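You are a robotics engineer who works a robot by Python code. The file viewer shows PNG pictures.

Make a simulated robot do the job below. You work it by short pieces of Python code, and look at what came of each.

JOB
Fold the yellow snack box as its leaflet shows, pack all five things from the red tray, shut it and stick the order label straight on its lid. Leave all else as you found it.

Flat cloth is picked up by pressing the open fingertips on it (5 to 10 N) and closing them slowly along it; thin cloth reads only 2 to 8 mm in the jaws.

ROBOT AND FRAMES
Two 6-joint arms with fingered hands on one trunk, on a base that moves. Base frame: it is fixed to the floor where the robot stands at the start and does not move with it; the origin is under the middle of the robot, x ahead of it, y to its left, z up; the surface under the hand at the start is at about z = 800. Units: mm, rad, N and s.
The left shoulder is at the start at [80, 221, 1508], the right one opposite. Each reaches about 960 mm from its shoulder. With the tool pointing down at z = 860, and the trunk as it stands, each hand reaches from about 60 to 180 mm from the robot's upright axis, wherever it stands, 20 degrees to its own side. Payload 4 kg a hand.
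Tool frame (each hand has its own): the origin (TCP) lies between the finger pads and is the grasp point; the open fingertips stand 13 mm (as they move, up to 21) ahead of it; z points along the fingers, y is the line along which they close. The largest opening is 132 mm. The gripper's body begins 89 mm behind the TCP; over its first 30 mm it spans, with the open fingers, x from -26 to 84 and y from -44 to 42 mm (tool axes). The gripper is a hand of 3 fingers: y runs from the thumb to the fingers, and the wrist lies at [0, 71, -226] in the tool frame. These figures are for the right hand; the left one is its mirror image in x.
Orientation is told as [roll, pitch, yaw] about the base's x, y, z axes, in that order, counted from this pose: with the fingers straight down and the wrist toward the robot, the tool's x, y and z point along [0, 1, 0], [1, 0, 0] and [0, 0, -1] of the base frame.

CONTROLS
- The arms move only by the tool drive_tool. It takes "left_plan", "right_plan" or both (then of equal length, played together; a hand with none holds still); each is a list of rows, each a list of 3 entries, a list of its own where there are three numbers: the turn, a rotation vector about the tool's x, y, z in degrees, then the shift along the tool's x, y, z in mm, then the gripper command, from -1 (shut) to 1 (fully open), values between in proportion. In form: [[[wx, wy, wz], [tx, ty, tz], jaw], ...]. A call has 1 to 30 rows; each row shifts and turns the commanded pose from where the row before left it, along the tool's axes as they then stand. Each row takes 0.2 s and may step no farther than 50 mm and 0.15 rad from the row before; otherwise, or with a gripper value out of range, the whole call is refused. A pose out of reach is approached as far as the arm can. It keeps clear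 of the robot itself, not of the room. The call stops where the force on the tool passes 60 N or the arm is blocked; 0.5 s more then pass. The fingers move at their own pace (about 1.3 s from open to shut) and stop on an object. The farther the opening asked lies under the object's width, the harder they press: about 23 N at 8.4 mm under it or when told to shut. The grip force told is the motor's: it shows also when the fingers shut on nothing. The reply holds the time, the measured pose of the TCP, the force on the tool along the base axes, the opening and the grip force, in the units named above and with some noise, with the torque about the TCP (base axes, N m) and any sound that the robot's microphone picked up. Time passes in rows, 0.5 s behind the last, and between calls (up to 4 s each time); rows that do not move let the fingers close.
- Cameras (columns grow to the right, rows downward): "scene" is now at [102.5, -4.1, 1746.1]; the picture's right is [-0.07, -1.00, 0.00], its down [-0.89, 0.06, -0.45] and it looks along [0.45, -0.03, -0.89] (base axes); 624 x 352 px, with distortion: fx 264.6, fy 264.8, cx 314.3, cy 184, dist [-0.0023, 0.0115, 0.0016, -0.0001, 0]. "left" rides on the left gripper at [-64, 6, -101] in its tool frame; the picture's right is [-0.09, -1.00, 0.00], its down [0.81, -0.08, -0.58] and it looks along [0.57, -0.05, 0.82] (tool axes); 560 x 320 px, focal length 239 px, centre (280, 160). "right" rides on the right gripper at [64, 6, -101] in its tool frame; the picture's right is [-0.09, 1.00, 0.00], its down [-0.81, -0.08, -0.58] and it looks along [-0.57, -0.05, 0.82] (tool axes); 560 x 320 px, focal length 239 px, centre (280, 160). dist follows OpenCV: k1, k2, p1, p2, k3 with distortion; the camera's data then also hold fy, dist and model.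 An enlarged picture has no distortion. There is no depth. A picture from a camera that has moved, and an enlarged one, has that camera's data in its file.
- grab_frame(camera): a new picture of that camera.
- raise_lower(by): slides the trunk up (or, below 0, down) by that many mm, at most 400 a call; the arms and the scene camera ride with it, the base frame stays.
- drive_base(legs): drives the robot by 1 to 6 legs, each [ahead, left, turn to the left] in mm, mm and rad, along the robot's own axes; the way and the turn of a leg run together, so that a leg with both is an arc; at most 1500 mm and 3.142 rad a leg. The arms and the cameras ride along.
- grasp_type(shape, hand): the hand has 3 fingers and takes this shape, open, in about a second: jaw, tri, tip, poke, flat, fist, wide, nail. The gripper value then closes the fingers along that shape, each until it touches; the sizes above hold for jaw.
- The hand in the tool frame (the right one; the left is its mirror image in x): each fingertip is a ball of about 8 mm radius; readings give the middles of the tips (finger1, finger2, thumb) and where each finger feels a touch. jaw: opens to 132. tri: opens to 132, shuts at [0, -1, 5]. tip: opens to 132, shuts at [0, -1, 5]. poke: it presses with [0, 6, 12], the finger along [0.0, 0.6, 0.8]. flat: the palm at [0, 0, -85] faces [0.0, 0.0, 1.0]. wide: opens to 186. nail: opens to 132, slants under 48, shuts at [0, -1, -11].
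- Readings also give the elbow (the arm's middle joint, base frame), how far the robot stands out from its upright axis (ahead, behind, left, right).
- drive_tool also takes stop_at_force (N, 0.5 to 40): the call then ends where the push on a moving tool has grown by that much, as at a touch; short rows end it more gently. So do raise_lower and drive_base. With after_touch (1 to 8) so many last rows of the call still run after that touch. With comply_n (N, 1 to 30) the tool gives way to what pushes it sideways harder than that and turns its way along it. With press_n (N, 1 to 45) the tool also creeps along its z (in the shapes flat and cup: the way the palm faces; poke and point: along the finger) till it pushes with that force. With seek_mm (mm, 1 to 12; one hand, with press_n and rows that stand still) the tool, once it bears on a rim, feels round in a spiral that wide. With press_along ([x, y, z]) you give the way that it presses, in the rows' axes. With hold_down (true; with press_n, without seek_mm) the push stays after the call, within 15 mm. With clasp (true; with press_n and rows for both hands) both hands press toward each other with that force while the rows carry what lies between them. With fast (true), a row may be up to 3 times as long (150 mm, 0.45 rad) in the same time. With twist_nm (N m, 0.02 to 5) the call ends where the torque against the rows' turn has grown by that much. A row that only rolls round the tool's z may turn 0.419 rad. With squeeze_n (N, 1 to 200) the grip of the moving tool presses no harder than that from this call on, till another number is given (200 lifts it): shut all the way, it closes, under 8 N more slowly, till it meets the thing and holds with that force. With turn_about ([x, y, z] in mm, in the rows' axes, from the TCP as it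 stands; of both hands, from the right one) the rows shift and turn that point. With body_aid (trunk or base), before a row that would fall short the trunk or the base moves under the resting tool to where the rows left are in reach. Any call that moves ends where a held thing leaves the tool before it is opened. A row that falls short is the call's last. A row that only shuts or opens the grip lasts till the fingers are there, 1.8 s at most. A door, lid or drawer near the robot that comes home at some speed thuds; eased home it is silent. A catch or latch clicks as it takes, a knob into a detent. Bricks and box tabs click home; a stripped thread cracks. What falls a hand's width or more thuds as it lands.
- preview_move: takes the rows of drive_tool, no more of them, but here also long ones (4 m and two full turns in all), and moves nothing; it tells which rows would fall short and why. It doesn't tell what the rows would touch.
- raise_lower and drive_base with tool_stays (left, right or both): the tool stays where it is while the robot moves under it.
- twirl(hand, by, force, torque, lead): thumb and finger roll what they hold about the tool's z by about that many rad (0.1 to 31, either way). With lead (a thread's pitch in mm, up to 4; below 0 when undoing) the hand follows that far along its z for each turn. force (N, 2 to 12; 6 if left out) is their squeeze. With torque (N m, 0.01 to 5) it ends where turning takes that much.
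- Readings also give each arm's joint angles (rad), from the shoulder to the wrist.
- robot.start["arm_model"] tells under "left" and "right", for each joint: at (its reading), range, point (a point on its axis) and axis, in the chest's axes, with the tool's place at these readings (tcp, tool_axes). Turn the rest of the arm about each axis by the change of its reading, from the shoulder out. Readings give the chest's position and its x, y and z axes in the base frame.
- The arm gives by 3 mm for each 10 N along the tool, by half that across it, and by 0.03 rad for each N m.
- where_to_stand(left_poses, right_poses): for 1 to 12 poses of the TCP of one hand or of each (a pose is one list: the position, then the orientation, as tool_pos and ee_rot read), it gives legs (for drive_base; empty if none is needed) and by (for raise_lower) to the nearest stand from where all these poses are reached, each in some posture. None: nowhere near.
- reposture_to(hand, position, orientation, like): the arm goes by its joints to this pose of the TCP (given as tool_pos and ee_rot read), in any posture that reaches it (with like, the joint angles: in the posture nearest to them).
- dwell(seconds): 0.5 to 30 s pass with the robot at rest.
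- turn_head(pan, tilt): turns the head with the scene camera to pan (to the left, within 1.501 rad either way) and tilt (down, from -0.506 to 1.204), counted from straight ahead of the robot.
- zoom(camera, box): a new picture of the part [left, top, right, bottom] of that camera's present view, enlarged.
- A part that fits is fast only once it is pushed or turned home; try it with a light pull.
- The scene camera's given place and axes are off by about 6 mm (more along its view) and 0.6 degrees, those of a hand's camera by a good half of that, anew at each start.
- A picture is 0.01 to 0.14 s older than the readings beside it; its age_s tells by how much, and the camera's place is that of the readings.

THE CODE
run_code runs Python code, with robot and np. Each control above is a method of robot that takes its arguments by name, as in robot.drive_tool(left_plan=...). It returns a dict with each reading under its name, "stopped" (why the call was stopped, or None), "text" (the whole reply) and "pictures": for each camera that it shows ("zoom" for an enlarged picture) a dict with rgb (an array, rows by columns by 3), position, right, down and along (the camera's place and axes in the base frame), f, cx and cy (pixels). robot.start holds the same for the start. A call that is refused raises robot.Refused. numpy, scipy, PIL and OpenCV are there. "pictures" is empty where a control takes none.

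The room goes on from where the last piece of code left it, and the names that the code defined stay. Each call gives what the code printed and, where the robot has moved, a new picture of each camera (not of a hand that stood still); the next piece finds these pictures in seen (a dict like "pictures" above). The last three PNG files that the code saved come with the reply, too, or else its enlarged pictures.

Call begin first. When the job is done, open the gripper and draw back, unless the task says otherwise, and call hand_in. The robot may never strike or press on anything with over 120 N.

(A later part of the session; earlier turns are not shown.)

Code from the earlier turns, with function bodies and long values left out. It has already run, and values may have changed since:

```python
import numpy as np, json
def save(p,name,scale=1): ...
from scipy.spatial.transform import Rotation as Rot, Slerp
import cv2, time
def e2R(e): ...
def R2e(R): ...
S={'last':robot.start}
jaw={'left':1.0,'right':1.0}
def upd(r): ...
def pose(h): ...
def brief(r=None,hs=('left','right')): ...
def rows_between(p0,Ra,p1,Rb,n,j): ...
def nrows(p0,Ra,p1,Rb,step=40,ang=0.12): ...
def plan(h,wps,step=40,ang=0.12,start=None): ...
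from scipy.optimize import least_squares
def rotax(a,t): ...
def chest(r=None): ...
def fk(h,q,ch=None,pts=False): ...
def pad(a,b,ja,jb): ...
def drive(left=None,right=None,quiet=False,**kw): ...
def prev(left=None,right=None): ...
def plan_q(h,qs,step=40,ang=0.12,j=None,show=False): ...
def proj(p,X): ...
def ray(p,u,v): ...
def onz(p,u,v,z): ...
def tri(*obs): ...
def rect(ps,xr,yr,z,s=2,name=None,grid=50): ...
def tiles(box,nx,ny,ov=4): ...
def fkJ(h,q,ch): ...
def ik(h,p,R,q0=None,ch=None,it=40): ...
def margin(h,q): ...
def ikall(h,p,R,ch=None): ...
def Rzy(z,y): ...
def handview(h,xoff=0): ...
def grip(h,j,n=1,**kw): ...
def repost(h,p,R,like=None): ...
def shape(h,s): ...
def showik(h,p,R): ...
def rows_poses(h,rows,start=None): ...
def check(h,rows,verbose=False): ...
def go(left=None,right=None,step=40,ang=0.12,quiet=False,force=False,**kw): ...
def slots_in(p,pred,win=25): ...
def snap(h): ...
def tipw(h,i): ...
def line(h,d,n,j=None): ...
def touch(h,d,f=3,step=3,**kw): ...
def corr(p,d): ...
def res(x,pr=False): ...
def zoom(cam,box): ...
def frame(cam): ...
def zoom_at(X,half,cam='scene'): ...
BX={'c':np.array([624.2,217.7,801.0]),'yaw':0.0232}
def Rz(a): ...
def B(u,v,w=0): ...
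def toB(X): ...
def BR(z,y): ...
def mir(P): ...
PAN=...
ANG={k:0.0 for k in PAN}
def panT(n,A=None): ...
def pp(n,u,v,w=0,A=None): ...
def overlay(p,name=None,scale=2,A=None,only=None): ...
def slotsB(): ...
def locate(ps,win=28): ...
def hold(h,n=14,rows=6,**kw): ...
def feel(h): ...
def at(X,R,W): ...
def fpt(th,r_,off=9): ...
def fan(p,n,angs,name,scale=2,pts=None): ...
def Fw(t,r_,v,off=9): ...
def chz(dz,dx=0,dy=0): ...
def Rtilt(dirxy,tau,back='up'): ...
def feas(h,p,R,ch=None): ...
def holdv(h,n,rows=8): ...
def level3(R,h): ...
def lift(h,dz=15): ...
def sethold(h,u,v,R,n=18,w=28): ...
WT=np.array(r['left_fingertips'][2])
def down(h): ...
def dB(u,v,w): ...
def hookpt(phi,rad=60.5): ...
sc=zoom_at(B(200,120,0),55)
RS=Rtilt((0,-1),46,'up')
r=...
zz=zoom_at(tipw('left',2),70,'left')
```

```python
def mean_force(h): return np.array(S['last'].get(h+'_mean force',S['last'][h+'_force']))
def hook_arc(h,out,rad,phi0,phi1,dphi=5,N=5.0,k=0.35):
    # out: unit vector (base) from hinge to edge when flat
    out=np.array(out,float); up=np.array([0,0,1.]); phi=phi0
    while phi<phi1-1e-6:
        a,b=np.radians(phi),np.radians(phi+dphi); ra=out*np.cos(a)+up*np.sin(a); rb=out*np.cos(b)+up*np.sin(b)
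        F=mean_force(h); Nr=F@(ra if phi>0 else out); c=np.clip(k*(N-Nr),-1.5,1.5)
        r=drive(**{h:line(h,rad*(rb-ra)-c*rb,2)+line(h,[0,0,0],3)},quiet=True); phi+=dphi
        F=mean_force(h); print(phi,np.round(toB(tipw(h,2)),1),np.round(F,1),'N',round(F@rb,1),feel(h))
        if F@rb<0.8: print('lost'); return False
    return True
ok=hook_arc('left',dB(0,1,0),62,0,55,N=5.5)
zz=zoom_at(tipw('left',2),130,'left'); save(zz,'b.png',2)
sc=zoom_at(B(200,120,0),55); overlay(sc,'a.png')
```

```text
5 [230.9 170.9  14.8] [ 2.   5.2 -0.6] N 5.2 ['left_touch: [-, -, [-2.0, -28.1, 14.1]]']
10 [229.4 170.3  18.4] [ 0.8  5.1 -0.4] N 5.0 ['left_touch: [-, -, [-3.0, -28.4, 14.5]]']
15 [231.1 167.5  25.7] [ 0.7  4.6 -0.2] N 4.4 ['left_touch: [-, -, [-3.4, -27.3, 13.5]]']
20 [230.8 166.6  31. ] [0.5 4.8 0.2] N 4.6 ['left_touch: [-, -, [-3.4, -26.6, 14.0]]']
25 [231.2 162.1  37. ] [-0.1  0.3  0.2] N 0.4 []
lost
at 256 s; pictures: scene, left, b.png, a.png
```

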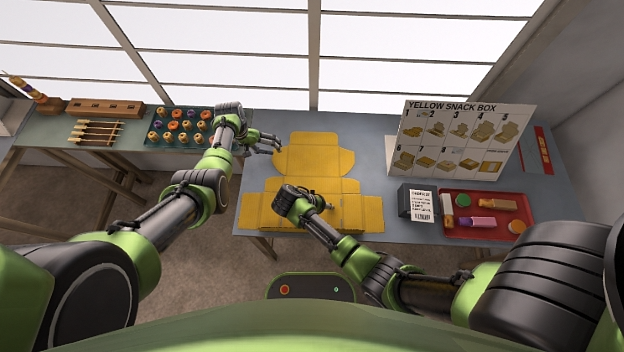

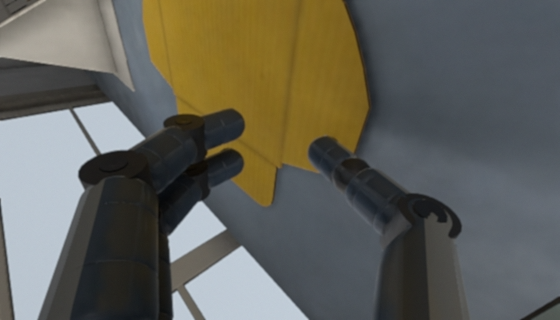

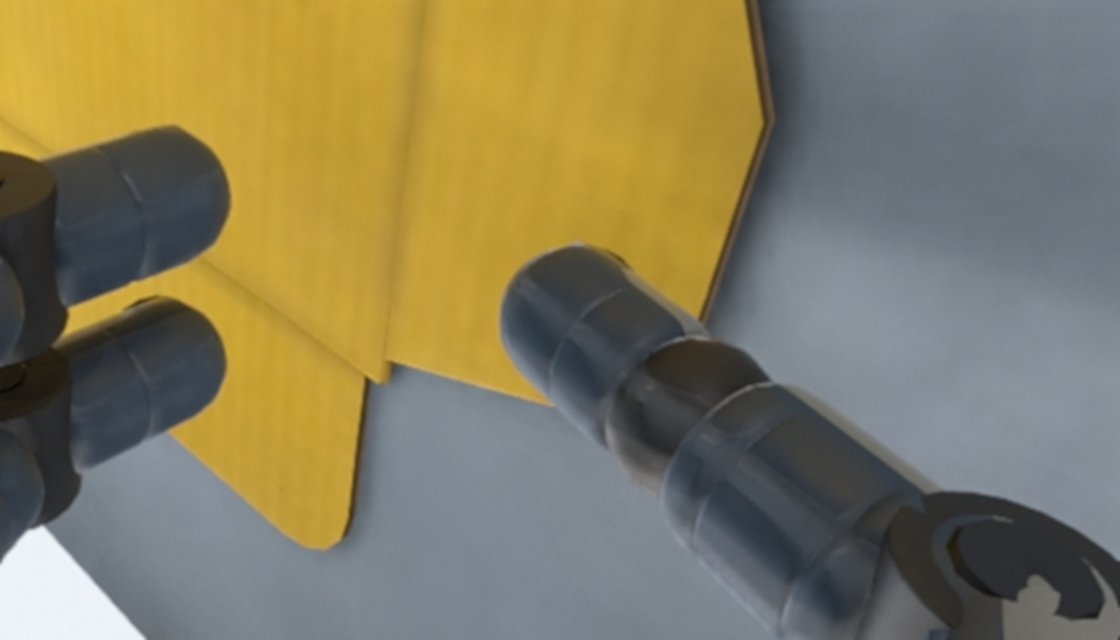

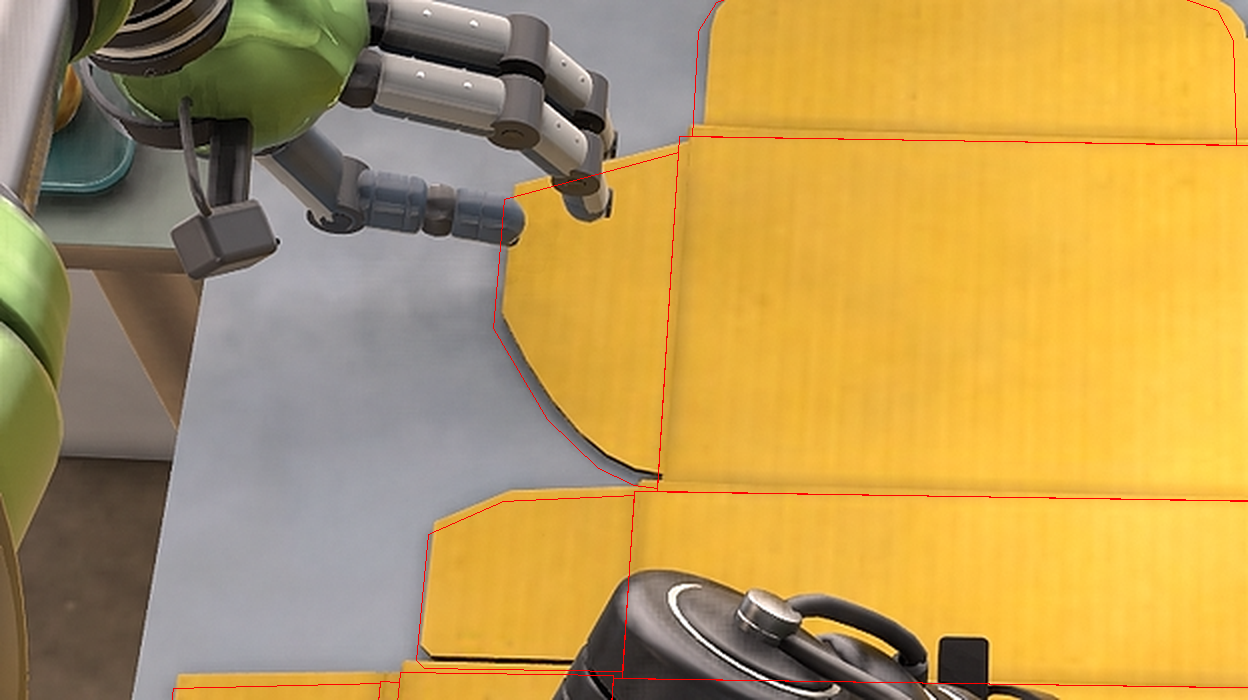

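```python
BX['yaw']-=0.011
RS=Rtilt((0,-1),46,'up')
go(left=[(at(B(232,190,36),RS,WT),RS),(at(B(232,186,16),RS,WT),RS)],step=10,quiet=True)
r=touch('left',[0,0,-16],2.5,1.5,quiet=True); print(toB(tipw('left',2)),feel('left'))
zz=zoom_at(B(232,168,0),70,'left'); save(zz,'a.png',2)
for d in (8,2,2,2,2):
    r=drive(left=line('left',dB(0,-d,0),max(2,d//2))+line('left',[0,0,0],3),press_n=2,press_along=down('left'),quiet=True)
    print(np.round(toB(tipw('left',2)),1),r['left_mean force'],feel('left'))
    if r['left_mean force'][1]>2.8: break
zz=zoom_at(tipw('left',2),70,'left'); save(zz,'b.png',2)
```

```text
[231.81550078 185.41739469   8.20267101] ['left_touch: [-, -, [-0.1, -31.0, 10.0]]']
[231.7 178.3   7.6] [0.24, 1.2, 2.81] ['left_touch: [-, -, [1.8, -30.5, 11.9]]']
[230.5 176.2   7.8] [-0.41, 0.72, 1.65] ['left_touch: [-, -, [-0.1, -31.7, 11.6]]']
[231.  173.6   7.6] [0.08, 0.25, 0.52] ['left_touch: [-, -, [-0.3, -30.7, 9.7]]']
[232.2 172.8   7.4] [-0.54, 2.13, 3.03] ['left_touch: [-, -, [0.5, -28.6, 10.7]]']
[230.9 171.    7.7] [-0.36, 2.96, 3.69] ['left_touch: [-, -, [0.2, -27.9, 11.9]]']
at 267 s; pictures: scene, left, a.png, b.png
```

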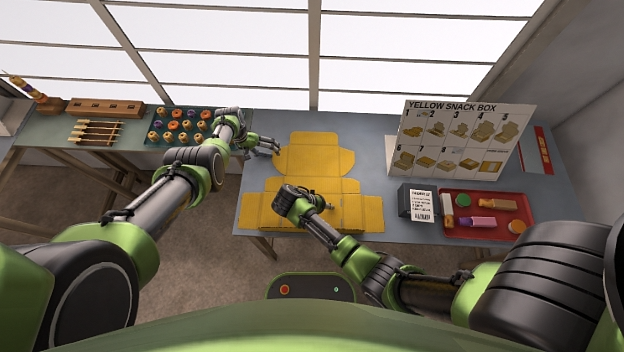

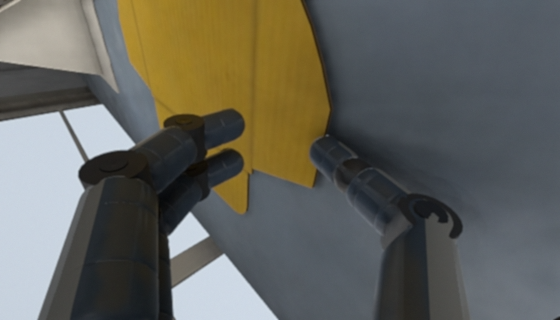

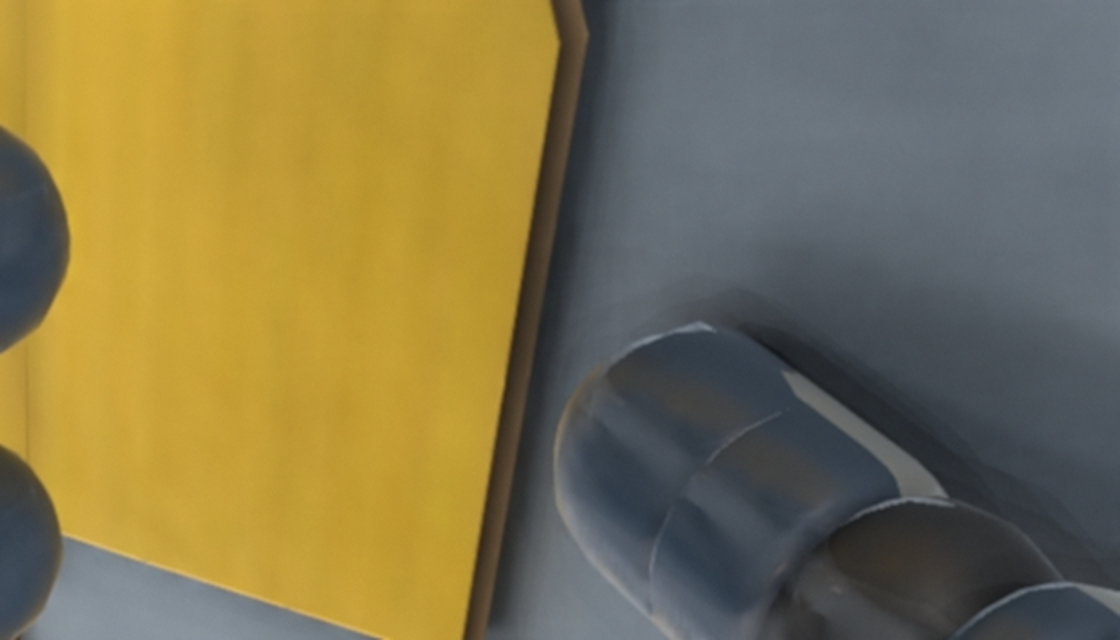

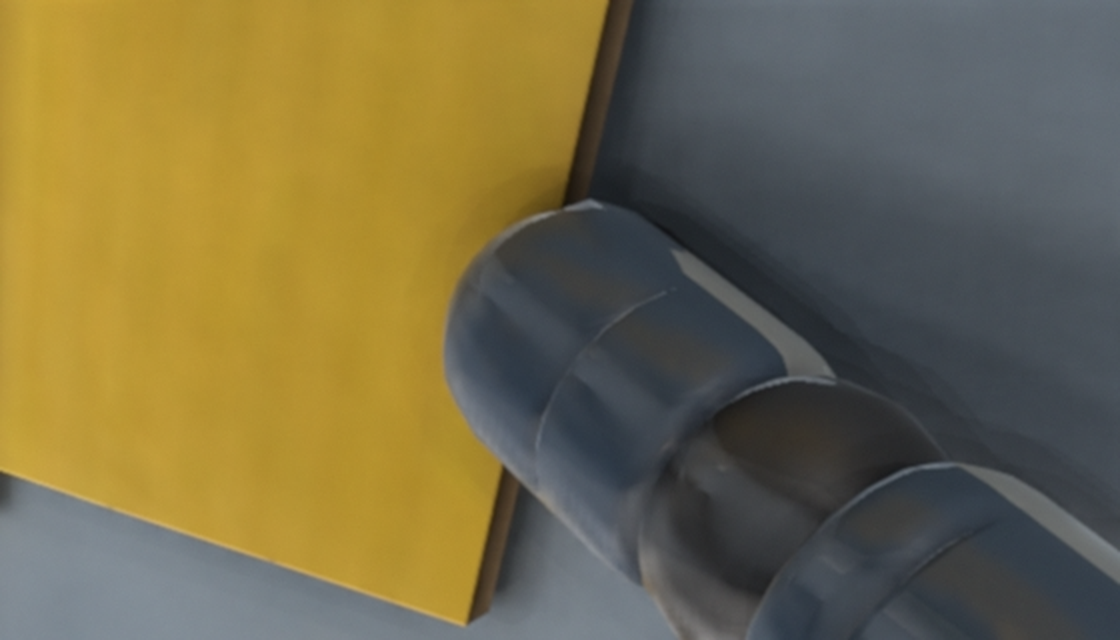

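```python
r=holdv('right',32); print(feel('right'))
r=drive(left=line('left',dB(0,-2,0),2)+line('left',[0,0,0],3),quiet=True); print(mean_force('left'))
ok=hook_arc('left',dB(0,1,0),62,0,60,dphi=6,N=7.5)
zz=zoom_at(tipw('left',2),130,'left'); save(zz,'b.png',2)
sc=zoom_at(B(200,120,0),55); overlay(sc,'a.png')
```

```text
t 269.7 stopped None
  right [583.4, 219.9, 814.9] [-0.262, -0.025, 1.555] F [-0.7, -4.8, 31.5] w 130.8 gf 0.0
['right_touch: [[16.5, 80.7, 10.6], -, [4.7, -81.8, 9.8]]']
[1.11 6.83 0.95]
6 [229.9 170.7  13.5] [1.2 7.1 0.5] N 7.1 ['left_touch: [-, -, [-0.6, -28.7, 13.4]]']
12 [230.  170.8  22.3] [1.6 7.3 0.6] N 7.3 ['left_touch: [-, -, [-0.8, -28.1, 14.0]]']
18 [229.7 168.2  27.3] [1.4 7.4 0.5] N 7.2 ['left_touch: [-, -, [-0.8, -26.8, 14.2]]']
24 [229.9 166.3  34.4] [1.1 9.1 1.9] N 9.1 ['left_touch: [-, -, [-1.1, -27.3, 14.6]]']
30 [230.5 162.2  41.1] [1.2 7.6 2.3] N 7.7 ['left_touch: [-, -, [-0.7, -25.6, 14.0]]']
36 [230.9 160.1  45.7] [0.1 6.4 2.1] N 6.4 ['left_touch: [-, -, [-0.6, -28.5, 14.1]]']
42 [229.5 154.6  52.3] [-0.4  5.7  3. ] N 6.2 ['left_touch: [-, -, [0.1, -27.3, 15.4]]']
48 [232.6 151.2  56.5] [0.4 5.8 4.2] N 7.0 ['left_touch: [-, -, [-0.9, -27.8, 14.8]]']
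54 [230.7 144.7  61.4] [-0.7  4.7  4.5] N 6.4 ['left_touch: [-, -, [-0.1, -26.6, 14.0]]']
60 [230.9 138.7  64.3] [-0.2  5.2  5.9] N 7.7 ['left_touch: [-, -, [-0.1, -26.7, 13.6]]']
at 284 s; pictures: scene, left, b.png, a.png
```

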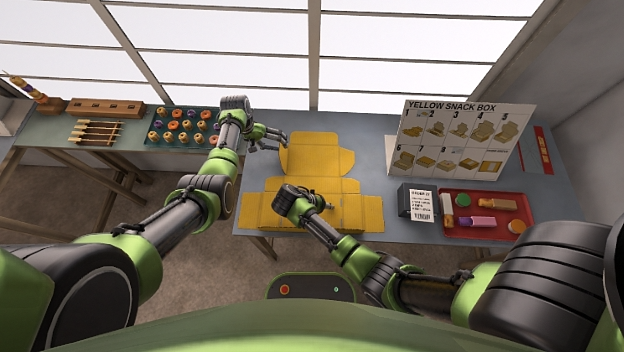

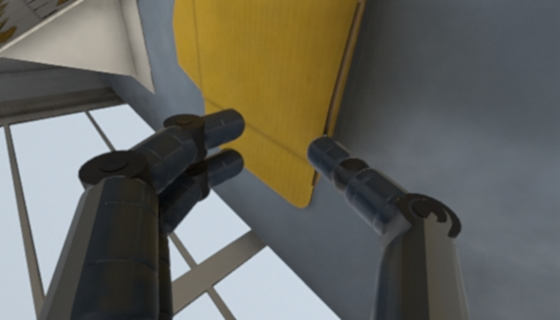

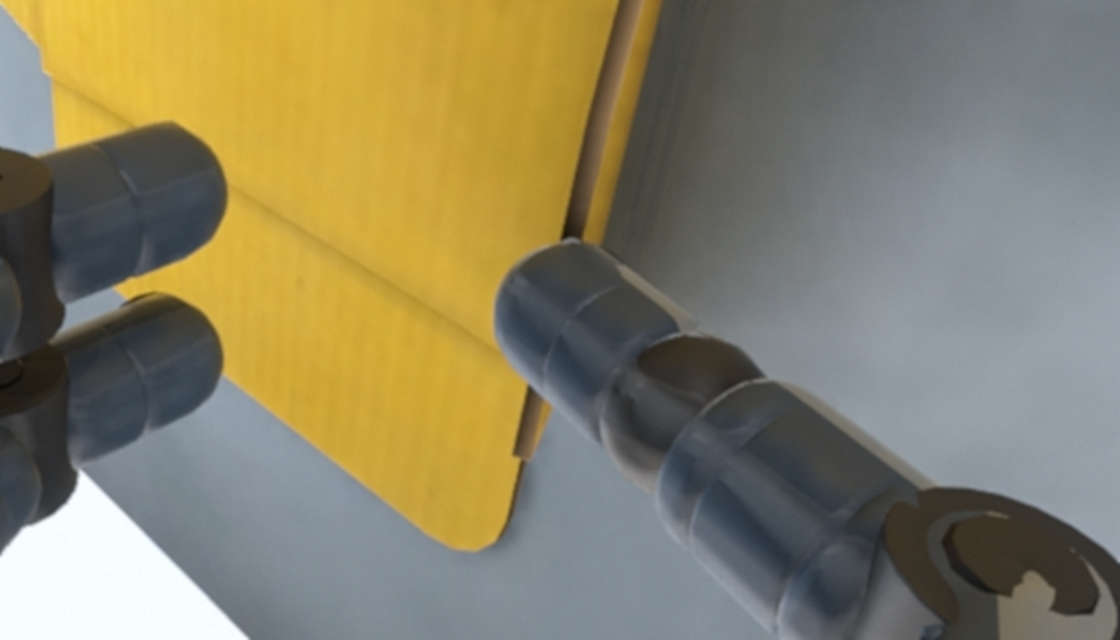

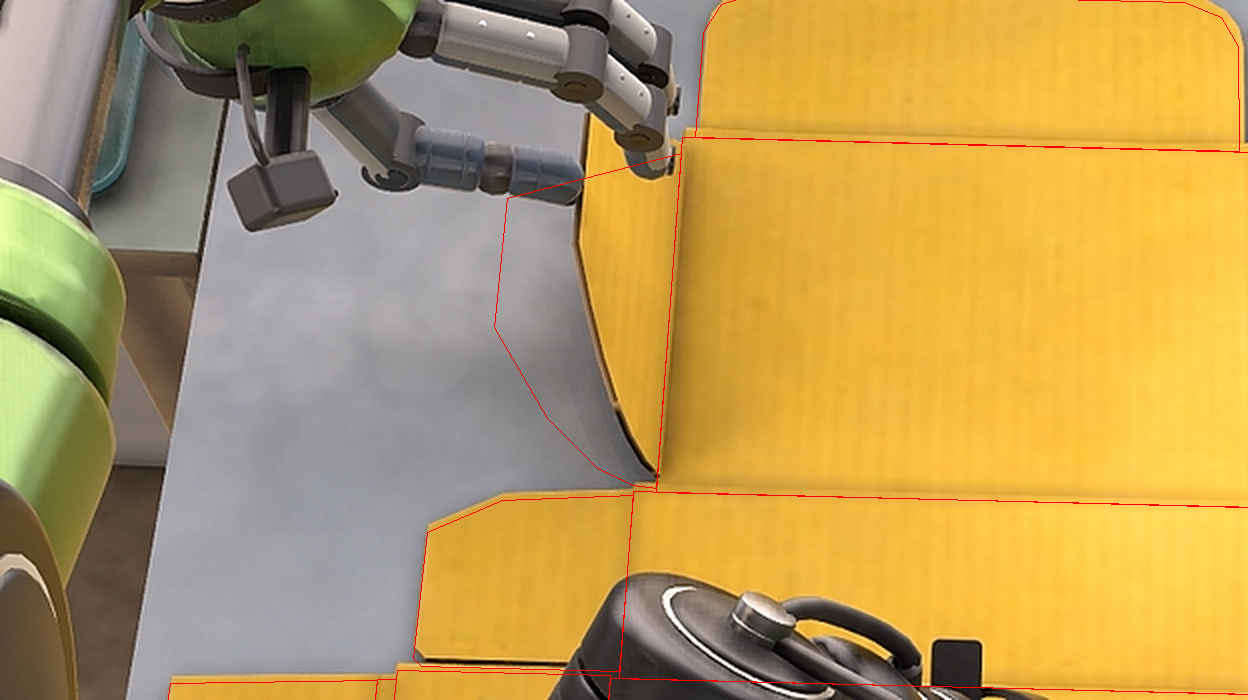

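```python
r=drive(left=line('left',dB(0,3,4),2)+line('left',dB(0,25,6),4)+line('left',dB(0,30,0),3),quiet=True)
r=holdv('right',20)
from matplotlib.path import Path as MPath
```

```text
t 289.8 stopped None
  right [581.7, 219.8, 814.3] [-0.263, -0.023, 1.555] F [-0.3, -2.4, 21.2] w 131.2 gf 0.1
Traceback (most recent call last):
  File "code46", line 4, in <module>
    from matplotlib.path import Path as MPath
ModuleNotFoundError: No module named 'matplotlib'
at 290 s; pictures: scene, left
```

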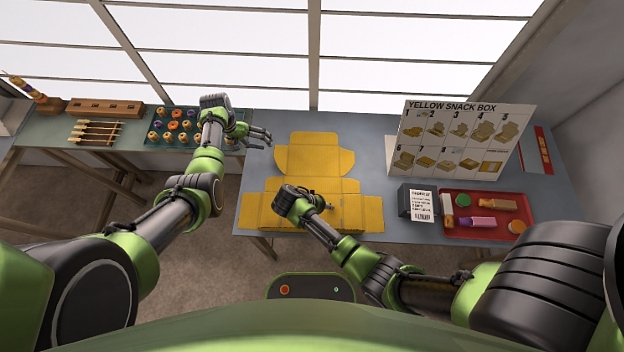

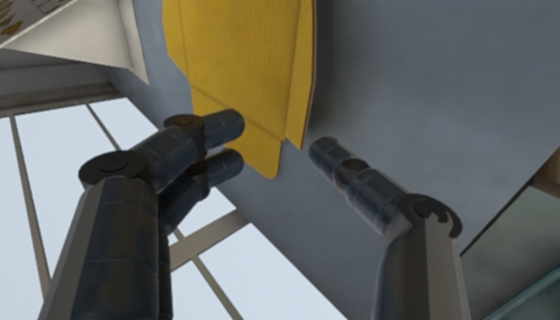

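```python
FK_={1:([(-63,-50),(-70,-16),(-75,4)],[(60,-48),(70,-15),(74,5)]),0:([(-59,-47),(-47,-15),(-41,4)],[(57,-46),(52,-12),(41,4.5)]),
-0.6:([(-52,-43),(-33,-14),(-21,4)],[(48,-42),(36,-8),(21,5)]),-1:([(-40,-39),(-17,-12),(-2,1)],[(35,-38),(20,-7),(3,3)]),
'flat':([(-9,-43),(10,-16),(21,2)],[(29,-39),(27,-4),(24,16)])}
def hand_spheres(h,j):
    if j=='flat': th,fi=map(np.array,FK_['flat'])
    else:
        ks=[-1,-0.6,0,1]; A=np.array([FK_[k] for k in ks],float); M=np.array([np.interp(j,ks,A.reshape(4,-1)[:,i]) for i in range(12)]).reshape(2,3,2); th,fi=M
    L=[];N=[]
    for x,base,P,nm in ((0,(-28,-88),th,'t'),(12,(28,-90),fi,'f'),(-12,(28,-90),fi,'f')):
        pts=[np.array(base,float)]+list(P)
        for s in range(3):
            for t in ((0.33,0.66,1) if s<2 else (0.5,1)):
                p=pts[s]+(pts[s+1]-pts[s])*t; L.append([x,p[0],p[1],[10.5,9,8][s]]); N.append(nm+('tip' if s==2 and t==1 else str(s)))
    for p,n in (([0,-17,-112,28],'palm'),([0,17,-112,28],'palm'),([0,0,-125,28],'palm'),([0,-30,-98,15],'palm'),([0,17,-160,35],'fl'),([0,45,-195,40],'wr'),([0,71,-226,58],'wr'),
                ([70,6,-106,17],'cam'),([45,0,-125,11],'cam'),([-45,0,-122,14],'box')): L.append(p); N.append(n)
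    L=np.array(L,float)
    if h=='left': L[:,0]*=-1
    return L,np.array(N)
def wsph(h,p,R,j,q=None,ch=None):
    L,N=hand_spheres(h,j); C=L[:,:3]@R.T+p; rad=L[:,3]
    if q is not None:
        P=fk(h,q,ch,pts=True)[2]; ts=np.linspace(0.15,1,6)[:,None]; C=np.vstack([C,P[5]+(P[3]-P[5])*ts]); rad=np.r_[rad,np.full(6,50.)]; N=np.r_[N,['fore']*6]
    return C,rad,N
def pdist(C,n,A=None):
    R,t=panT(n,A); X=(C-t)@R; P=np.array(PAN[n][3],float); Q=np.roll(P,-1,0); E=Q-P
    D=X[:,None,:2]-P[None]; s=np.clip((D*E).sum(2)/(E*E).sum(1),0,1); d=np.linalg.norm(D-s[...,None]*E,axis=2).min(1)
    c=((P[None,:,1]>X[:,None,1])!=(Q[None,:,1]>X[:,None,1]))&(X[:,None,0]<P[None,:,0]+(X[:,None,1]-P[None,:,1])*E[None,:,0]/np.where(E[:,1]==0,1e-9,E[:,1])[None])
    d[c.sum(1)%2==1]=0
    return np.hypot(d,X[:,2])-1.3
def boxd(C,c,half,yaw=-0.048):
    X=np.abs((C-np.array(c))@Rz(yaw))-np.array(half); return np.linalg.norm(np.maximum(X,0),axis=1)+np.minimum(X.max(1),0)
OBST={'table':([738,-90,779.4],[282,578,20]),'disp':([600,-160,835],[68,62,36]),'leaflet':([800,-300,920],[100,215,130]),'table2':([1110,900,790],[305,412,45]),'tray':([560,-415,812],[100,168,30])}
def clear(h,p,R,j,A=None,other=None,q=None,ch=None,skip=(),lim=8):
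    C,rad,N=wsph(h,p,R,j,q,ch); out={}
    def add(n,d):
        for s in skip:
            if s[0]==n: d=np.where(np.isin(N,s[1]),99,d)
        i=np.argmin(d); out[n]=(round(float(d[i]),1),str(N[i]))
    for n in PAN: add(n,pdist(C,n,A)-rad)
    for n,(c,hf) in OBST.items(): add(n,boxd(C,c,hf)-rad)
    if other is not None: add('other',(np.linalg.norm(C[:,None]-other[0][None],axis=2)-other[1][None]).min(1)-rad)
    return min(v[0] for v in out.values()),{k:v for k,v in out.items() if v[0]<lim}
def cur(h):
    j='flat' if S['last'][h+'_shape']=='flat' else jaw[h]
    return wsph(h,*pose(h),j,S['last'][h+'_joint angles'])
sc=zoom_at(B(150,60,0),75); fan(sc,'dL',range(0,90,10),'a.png',pts=[(208,167),(261,167)]); overlay(sc,'b.png')
print(clear('right',*pose('right'),1,other=cur('left'),lim=15))
```

```text
(-2.2, {'base': (-2.2, 'ftip'), 'F': (9.8, 'cam'), 'table': (0.7, 'ftip')})
at 290 s; pictures: a.png, b.png
```

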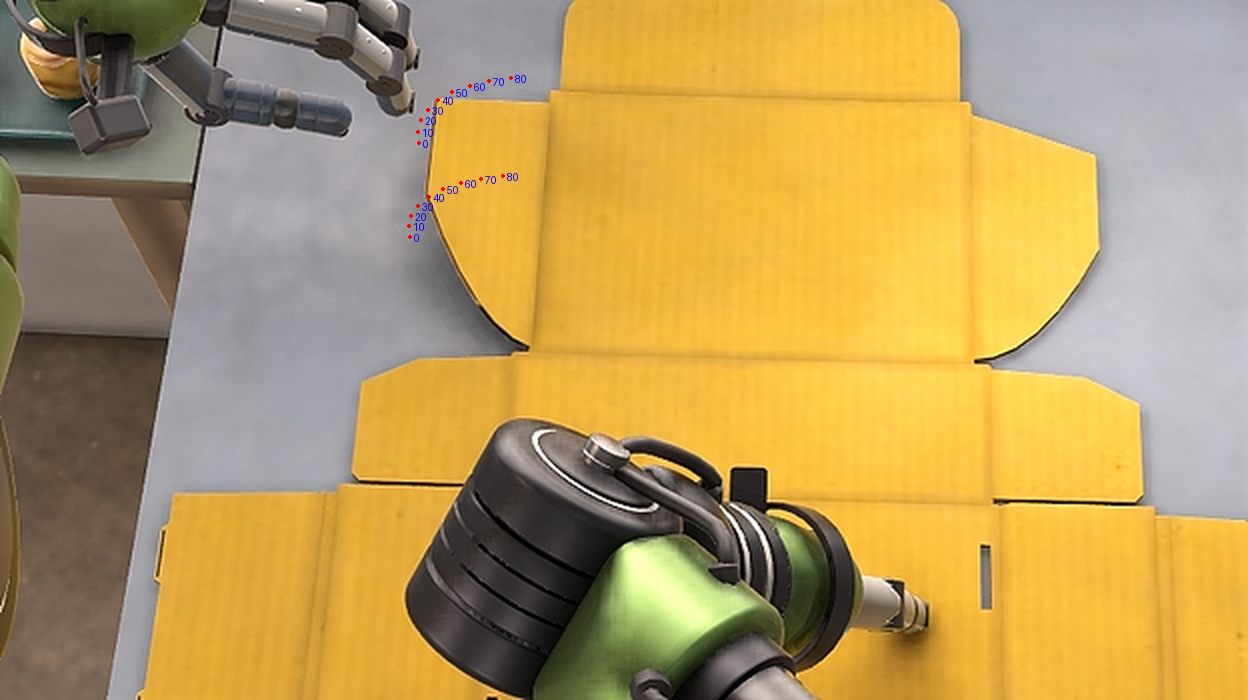

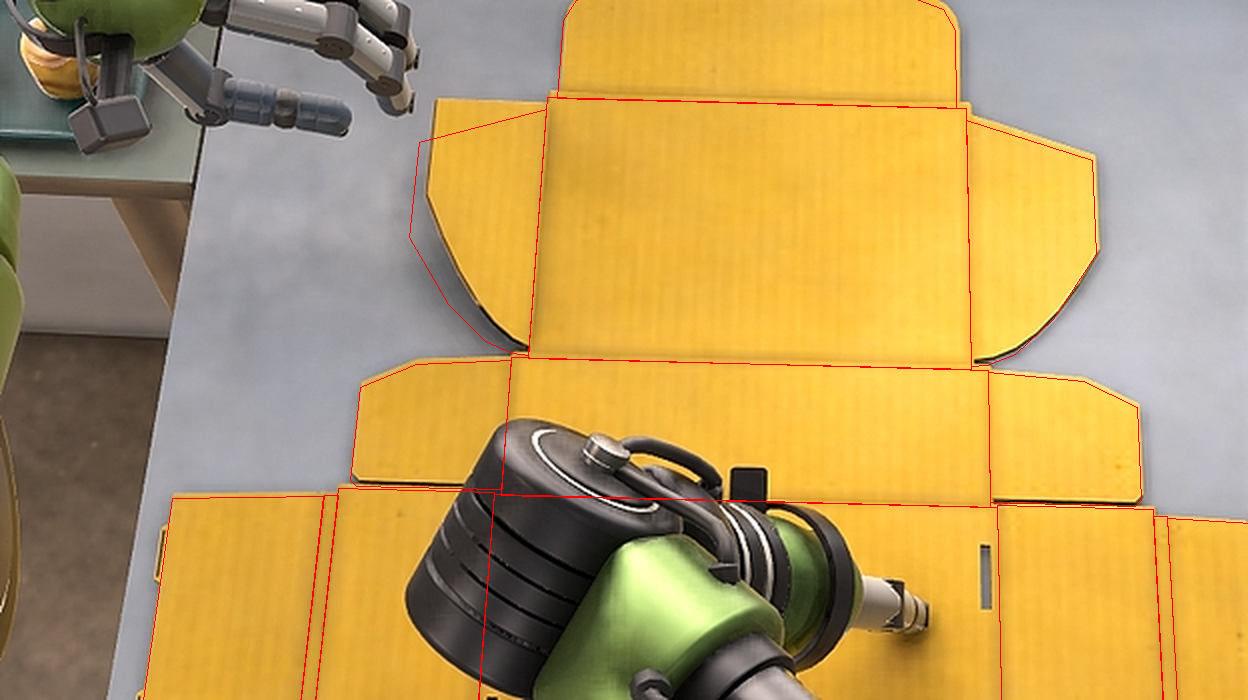

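```python
from scipy.optimize import minimize
ANG['dL']=38; BX['c'][0]+=0.7
dust=[(147,105),(148,113),(154,126),(173,145),(209,167),(263,167),(284,105)]
PAN['K']=('base',(74.5,0),(1,0),[(74.5,-113),(145,-113),(145,113),(74.5,113)])
PAN['lid']=('K',(145,0),(1,0),[(145,-105),(291,-105),(291,105),(145,105)])
PAN['tuck']=('lid',(291,0),(1,0),[(291,-100),(337,-100),(350,-94),(356,-80),(356,80),(350,94),(337,100),(291,100)])
PAN['dL']=('lid',(0,105),(0,1),dust); PAN['dR']=('lid',(0,-105),(0,-1),mir(dust))
def cost_parts(h,p,R,j,A,other,q0,ch,skip,want):
    q,e=ik(h,p,R,q0,ch,15); C,rad,N=wsph(h,p,R,j,q,ch); c=0
    def pen(n,d):
        for s in skip:
            if s[0]==n or s[0]=='*': d=np.where(np.isin(N,s[1]),99,d)
        w=np.where(np.char.startswith(N,'t')|np.isin(N,['f0','f1','f2','ftip']),want*0.5,want*1.5)
        return (np.maximum(0,w-d)**2).sum()
    for n in PAN: c+=pen(n,pdist(C,n,A)-rad)
    for n,(cc,hf) in OBST.items(): c+=pen(n,boxd(C,cc,hf)-rad)
    if other is not None: c+=pen('other',(np.linalg.norm(C[:,None]-other[0][None],axis=2)-other[1][None]).min(1)-rad-8)
    c+=20*e**2+4000*max(0,0.2-margin(h,q))**2+3000*max(0,0.55-abs(q[5]))**2+2000*max(0,0.45-q[3])**2
    return c,q
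def optR(h,X,W,R0_,j,A,other=None,q0=None,ch=None,skip=(),want=12,stay=60,extra=None,n=120):
    q0=np.array(q0 if q0 is not None else S['last'][h+'_joint angles']); q0=ik(h,at(X,R0_,W),R0_,q0,ch)[0]
    def f(x):
        R=Rot.from_rotvec(x).as_matrix()@R0_
        return cost_parts(h,at(X,R,W),R,j,A,other,q0,ch,skip,want)[0]+stay*(x@x)+(extra(R) if extra else 0)
    s=minimize(f,np.zeros(3),method='Nelder-Mead',options=dict(maxfev=n,xatol=0.01,fatol=0.3,initial_simplex=np.vstack([np.zeros(3),0.25*np.eye(3)])))
    R=Rot.from_rotvec(s.x).as_matrix()@R0_; q,e=ik(h,at(X,R,W),R,q0,ch)
    return R,q,e,s.fun
def desc(R): Rb=Rz(BX['yaw']).T@R; return 'z%s y%s'%(np.round(Rb[:,2],2),np.round(Rb[:,1],2))
t0=time.time(); R=Rtilt((0,-1),50,'up'); q=None; PK=[]
for th in (8,20,32,44,56,68,80,92,104):
    A=dict(ANG); A['K']=th; A['lid']=6; X=pp('lid',188,103,-9.5,A)
    Rg=Rot.from_rotvec(Rz(BX['yaw'])@[0,-np.radians(7 if PK else 0),0]).as_matrix()@R
    R,q,e,c=optR('left',X,WT,Rg,-0.5,A,cur('right'),q,skip=[('lid',['ttip','t2']),('dL',['ttip']),('table',['ttip','t2'])]); PK.append((th,X,R,q))
    print(th,desc(R),np.round(q,2),round(e,1),round(c),clear('left',at(X,R,WT),R,-0.5,A,cur('right'),q)[1])
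print(time.time()-t0)
```

```text
8 z[ 0.02 -0.83 -0.55] y[-0.02 -0.55  0.83] [ 0.02  0.46  0.    0.73  0.31 -1.19 -1.73] 0.0 17 {'lid': (-0.7, 'ttip'), 'dL': (-0.3, 'ttip'), 'table': (5.5, 't1')}
20 z[-0.   -0.94 -0.35] y[-0.16 -0.35  0.92] [ 0.11  0.46  0.    0.68  0.57 -1.18 -2.04] 0.0 7 {'lid': (-0.8, 'ttip'), 'dL': (-0.5, 'ttip')}
32 z[-0.03 -0.97 -0.26] y[-0.28 -0.24  0.93] [ 0.15  0.4   0.    0.78  0.7  -1.21 -2.2 ] 0.0 2 {'lid': (-0.7, 'ttip'), 'dL': (-0.5, 'ttip')}
44 z[-0.01 -0.97 -0.23] y[-0.44 -0.2   0.87] [ 0.17  0.26  0.    1.02  0.78 -1.2  -2.3 ] 0.0 1 {'lid': (-0.7, 'ttip'), 'dL': (-0.5, 'ttip')}
56 z[ 0.04 -0.97 -0.22] y[-0.62 -0.2   0.76] [ 0.2   0.12  0.    1.22  0.88 -1.13 -2.44] 0.0 1 {'lid': (-0.7, 'ttip'), 'dL': (-0.5, 'ttip')}
68 z[ 0.09 -0.97 -0.21] y[-0.76 -0.2   0.62] [ 0.22 -0.    0.    1.35  1.01 -1.05 -2.64] 0.0 1 {'lid': (-0.7, 'ttip'), 'dL': (-0.5, 'ttip')}
80 z[ 0.18 -0.97 -0.15] y[-0.83 -0.24  0.51] [ 0.25 -0.12  0.    1.43  1.18 -0.95 -2.81] 0.0 2 {'lid': (-0.7, 'ttip'), 'dL': (-0.4, 'ttip')}
92 z[ 0.4  -0.91 -0.1 ] y[-0.77 -0.39  0.5 ] [ 0.21 -0.29  0.    1.54  1.31 -0.71 -2.81] 0.0 15 {'lid': (-0.5, 'ttip'), 'dL': (-0.2, 'ttip')}
104 z[ 0.44 -0.88 -0.17] y[-0.78 -0.47  0.42] [ 0.18 -0.39  0.    1.64  1.31 -0.59 -2.88] 0.0 223 {'lid': (-0.4, 'ttip'), 'dL': (-0.5, 'f0')}
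6.6465888023376465
at 290 s; pictures: none, as the robot has not moved
```

```python
R=PK[0][2]
go(left=[(at(B(188,200,50),R,WT),R),(at(B(188,195,11),R,WT),R)],step=15,quiet=True)
go(left=[(at(B(188,135,11),R,WT),R)],step=8)
go(left=[(at(B(188,118,16),R,WT),R),(at(B(187,104,20),R,WT),R)],step=4)
print(np.round(toB(tipw('left',2))),feel('left'))
go(left=[(at(X,R,WT),R) for th,X,R,q in PK[1:3]],step=6,ang=0.05); print(feel('left'))
A=dict(ANG); A['K']=32; A['lid']=6
sc=zoom_at(B(120,30,30),90); overlay(sc,'a.png',A=A)
```

```text
t 293.9 stopped None
  left [757.2, 339.4, 835.9] [0.058, -0.979, -1.642] F [-0.5, 0.8, -0.1] w 33.4 gf 0.1
t 296.3 stopped None
  left [757.6, 311.1, 844.0] [0.064, -0.97, -1.647] F [1.5, 7.9, -1.0] w 33.1 gf 0.1
[190. 109.  20.] ['left_touch: [-, -, [-3.1, -26.2, 13.4]]']
t 299.2 stopped None
  left [736.5, 314.9, 881.0] [0.804, -1.189, -2.459] F [2.8, 8.6, -2.0] w 33.6 gf 0.0
['left_touch: [-, [15.1, 18.1, 2.8], [4.9, -27.6, 14.6]]']
at 299 s; pictures: scene, left, a.png
```

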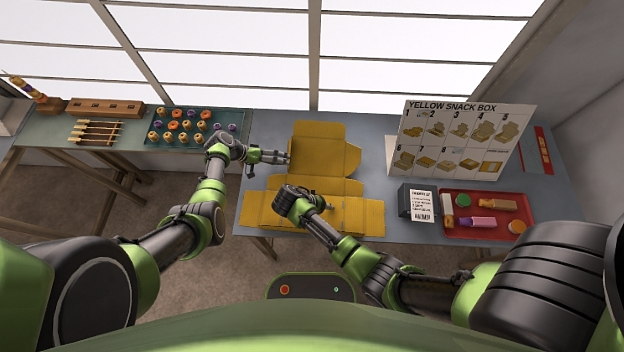

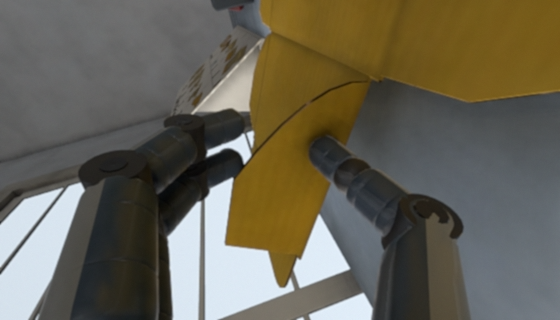

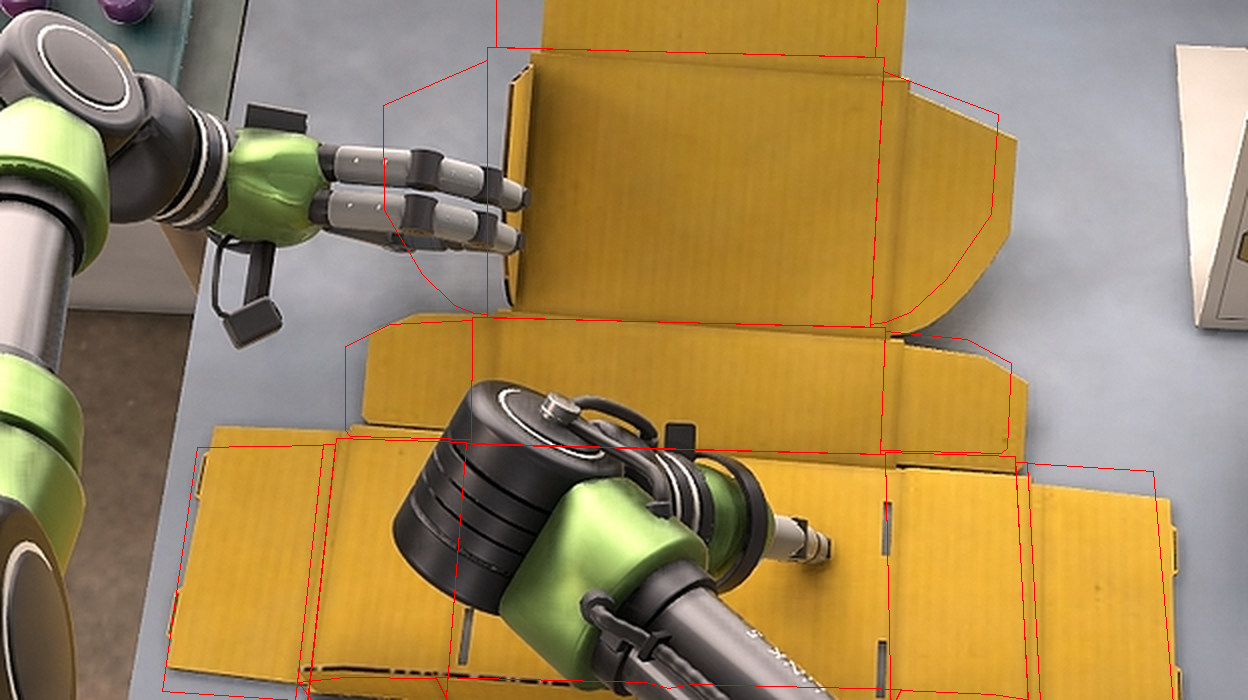

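```python
def fitbox(obs,free=()):
    # obs: (pic, panel, (u,v), (px,py)); fits box pose and listed angles
    x0=np.r_[BX['c'][:2],BX['yaw']*200,[ANG[k] for k in free]]
    def f(x):
        BX['c'][:2]=x[:2]; BX['yaw']=x[2]/200
        for k,a in zip(free,x[3:]): ANG[k]=a
        out=[]
        for p,n,uv,px in obs:
            X=pp(n,uv[0],uv[1],uv[2] if len(uv)>2 else 0); out+=list((proj(p,X)[0]-np.array(px))/p['f']*np.linalg.norm(X-p['position']))
        return np.r_[out,0.01*(x-x0)]
    s=least_squares(f,x0); e=f(s.x); print('box',np.round(BX['c'][:2],1),round(BX['yaw'],4),{k:round(ANG[k],1) for k in free},'err',np.round(np.linalg.norm(e[:2*len(obs)].reshape(-1,2),axis=1),1))
def h2(*a): return tuple(x/2 for x in a)
c_old,y_old=BX['c'].copy(),BX['yaw']
ANG['K']=30; ANG['lid']=5
fitbox([(sc,'base',(39.1,-110),h2(887,527)),(sc,'base',(-39.1,-110),h2(882,668)),(sc,'base',(-39.1,110),h2(467,636)),(sc,'IL',(68.5,264),h2(215,427)),(sc,'IL',(-68.5,264),h2(168,667)),(sc,'IR',(68.5,-264),h2(1170,497)),
 (sc,'K',(145,-113),h2(905,336)),(sc,'lid',(291,-105),h2(910,78)),(sc,'lid',(291,105),h2(531,54))],free=('K','lid'))
r=holdv('right',32)
p0,R0l=pose('left')
def rot_about(p,R,c,ax,deg):
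    Q=rotax(ax,np.radians(deg)); return c+Q@(p-c),Q@R
axK=dB(0,-1,0); w=[]
for d in (6,12,18,24):
    X=rot_about(tipw('left',2),R0l,B(74.5,0,1),axK,d)[0]; Rn=rotax(axK,np.radians(d*0.9))@R0l; w.append((at(X,Rn,S['last']['left_fingertips'][2]),Rn))
go(left=w,step=6,ang=0.05); print(feel('left'))
A=dict(ANG); A['K']+=24; A['dL']=75
sc=zoom_at(B(90,30,50),90); overlay(sc,'a.png',A=A)
```

```text
box [564.9 214.6] -0.0788 {'K': np.float64(28.3), 'lid': np.float64(-10.0)} err [0.3 0.8 0.5 0.3 0.3 0.4 1.9 1.5 1.1]
t 301.4 stopped None
  right [581.5, 219.3, 815.3] [-0.26, -0.022, 1.549] F [-2.5, -5.9, 30.7] w 131.1 gf 0.0
t 304.5 stopped None
  left [695.5, 315.8, 912.9] [1.222, -0.876, -2.83] F [0.0, 0.1, -0.7] w 32.9 gf 0.0
[]
at 304 s; pictures: scene, left, a.png
```

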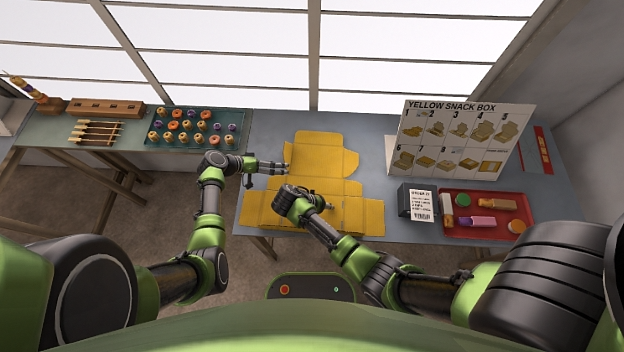

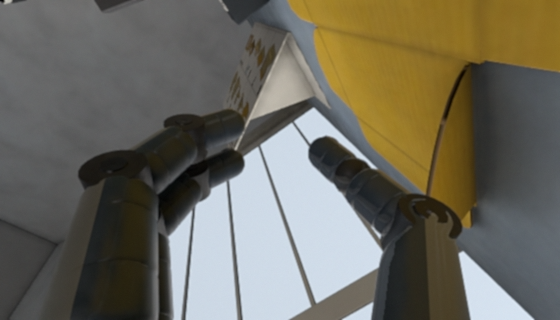

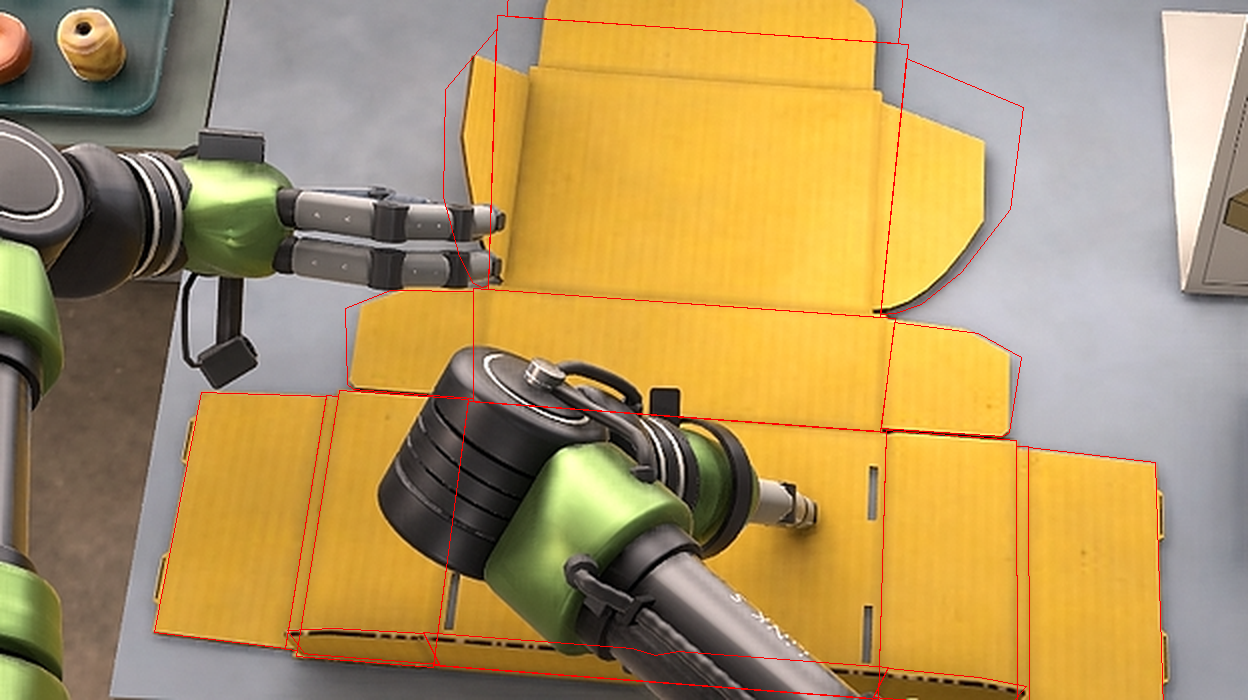

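```python
ANG['K']=15; ANG['lid']=-5; ANG['dL']=55
fitbox([(sc,'base',(39.1,-110),h2(873,492)),(sc,'base',(-39.1,-110),h2(867,634)),(sc,'base',(-39.1,110),h2(454,601)),(sc,'IL',(68.5,264),h2(202,393)),(sc,'IL',(-68.5,264),h2(155,632)),(sc,'IR',(68.5,-264),h2(1156,463)),
 (sc,'K',(145,-113),h2(892,317)),(sc,'lid',(291,-105),h2(880,92)),(sc,'lid',(291,105),h2(529,67)),(sc,'dL',(263,167),h2(473,57)),(sc,'dL',(209,167),h2(463,136)),(sc,'dR',(263,-167),h2(985,141)),(sc,'eFL',(-127,183),h2(287,634)),(sc,'eFR',(-127,-183),h2(1024,691))],free=('K','lid','dL','dR','F'))
print([np.round(toB(pp('lid',u,105))) for u in (150,190,230,270,290)])
go(left=[(pose('left')[0]+dB(0,70,0),None)],quiet=True)
zz=zoom_at(B(200,105,20),200,'left'); overlay(zz,'b.png')
```

```text
box [564.3 214.5] -0.0811 {'K': np.float64(1.5), 'lid': np.float64(-0.3), 'dL': np.float64(65.5), 'dR': np.float64(0.5), 'F': np.float64(87.6)} err [1.  1.2 0.1 0.6 0.3 0.8 3.5 0.4 1.  1.8 1.  0.7 0.3 1.3]
[array([150., 105.,   2.]), array([190., 105.,   3.]), array([230., 105.,   4.]), array([270., 105.,   4.]), array([290., 105.,   5.])]
at 306 s; pictures: scene, left, b.png
```

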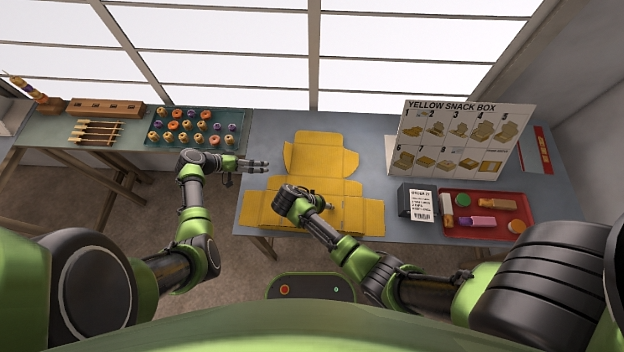

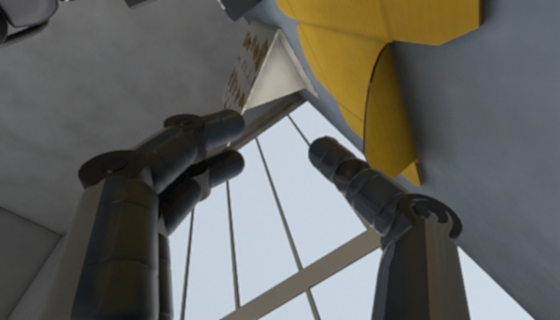

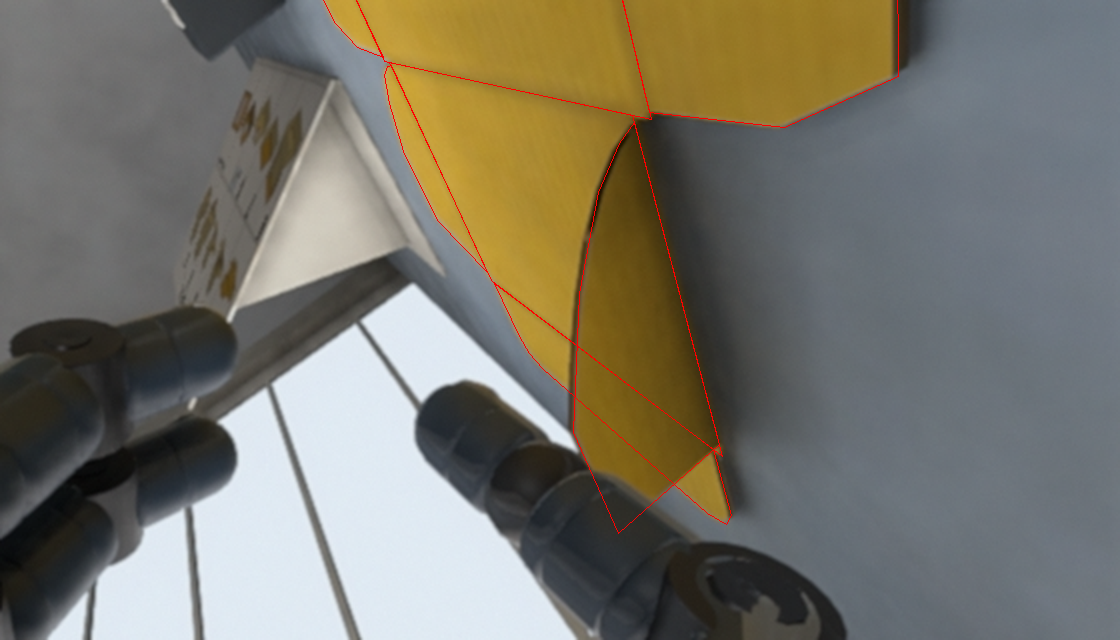

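```python
axK=dB(0,-1,0); q=None; PP=[]
for th,ps in ((1.5,-10),(20,2),(40,14),(55,23),(68,30)):
    A=dict(ANG); A['K']=th; A['lid']=(th-1.5)/68*10; X=pp('dL',232,148,0,A)
    R=rotax(axK,np.radians(ps))@Rtilt((0,-1),20,'up'); p=at(X,R,[0,0,4])
    q,e=ik('left',p,R,q); PP.append((X,R)); print(th,np.round(toB(X)),np.round(q,2),round(e,1),clear('left',p,R,-0.9,A,cur('right'),q,lim=25)[1])
```

```text
1.5 [231. 123.  43.] [-0.2   0.71  0.    0.53 -0.31 -1.47 -1.42] 24.1 {'dL': (-2.8, 'ftip')}
20 [206. 123.  94.] [-0.21  0.45  0.    1.11 -0.35 -1.57 -1.43] 0.0 {'dL': (-3.6, 'ftip')}
40 [161. 123. 135.] [-0.24  0.17  0.    1.6  -0.38 -1.59 -1.41] 0.0 {'dL': (-4.6, 'ftip')}
55 [120. 123. 153.] [-0.27 -0.03  0.    1.86 -0.42 -1.51 -1.35] 0.0 {'dL': (-5.3, 'ftip')}
68 [ 81. 123. 159.] [-0.31 -0.2   0.    2.01 -0.46 -1.4  -1.26] 0.0 {'lid': (24.8, 'ftip'), 'dL': (-5.9, 'ftip'), 'other': (14.7, 'cam')}
at 306 s; pictures: none, as the robot has not moved
```

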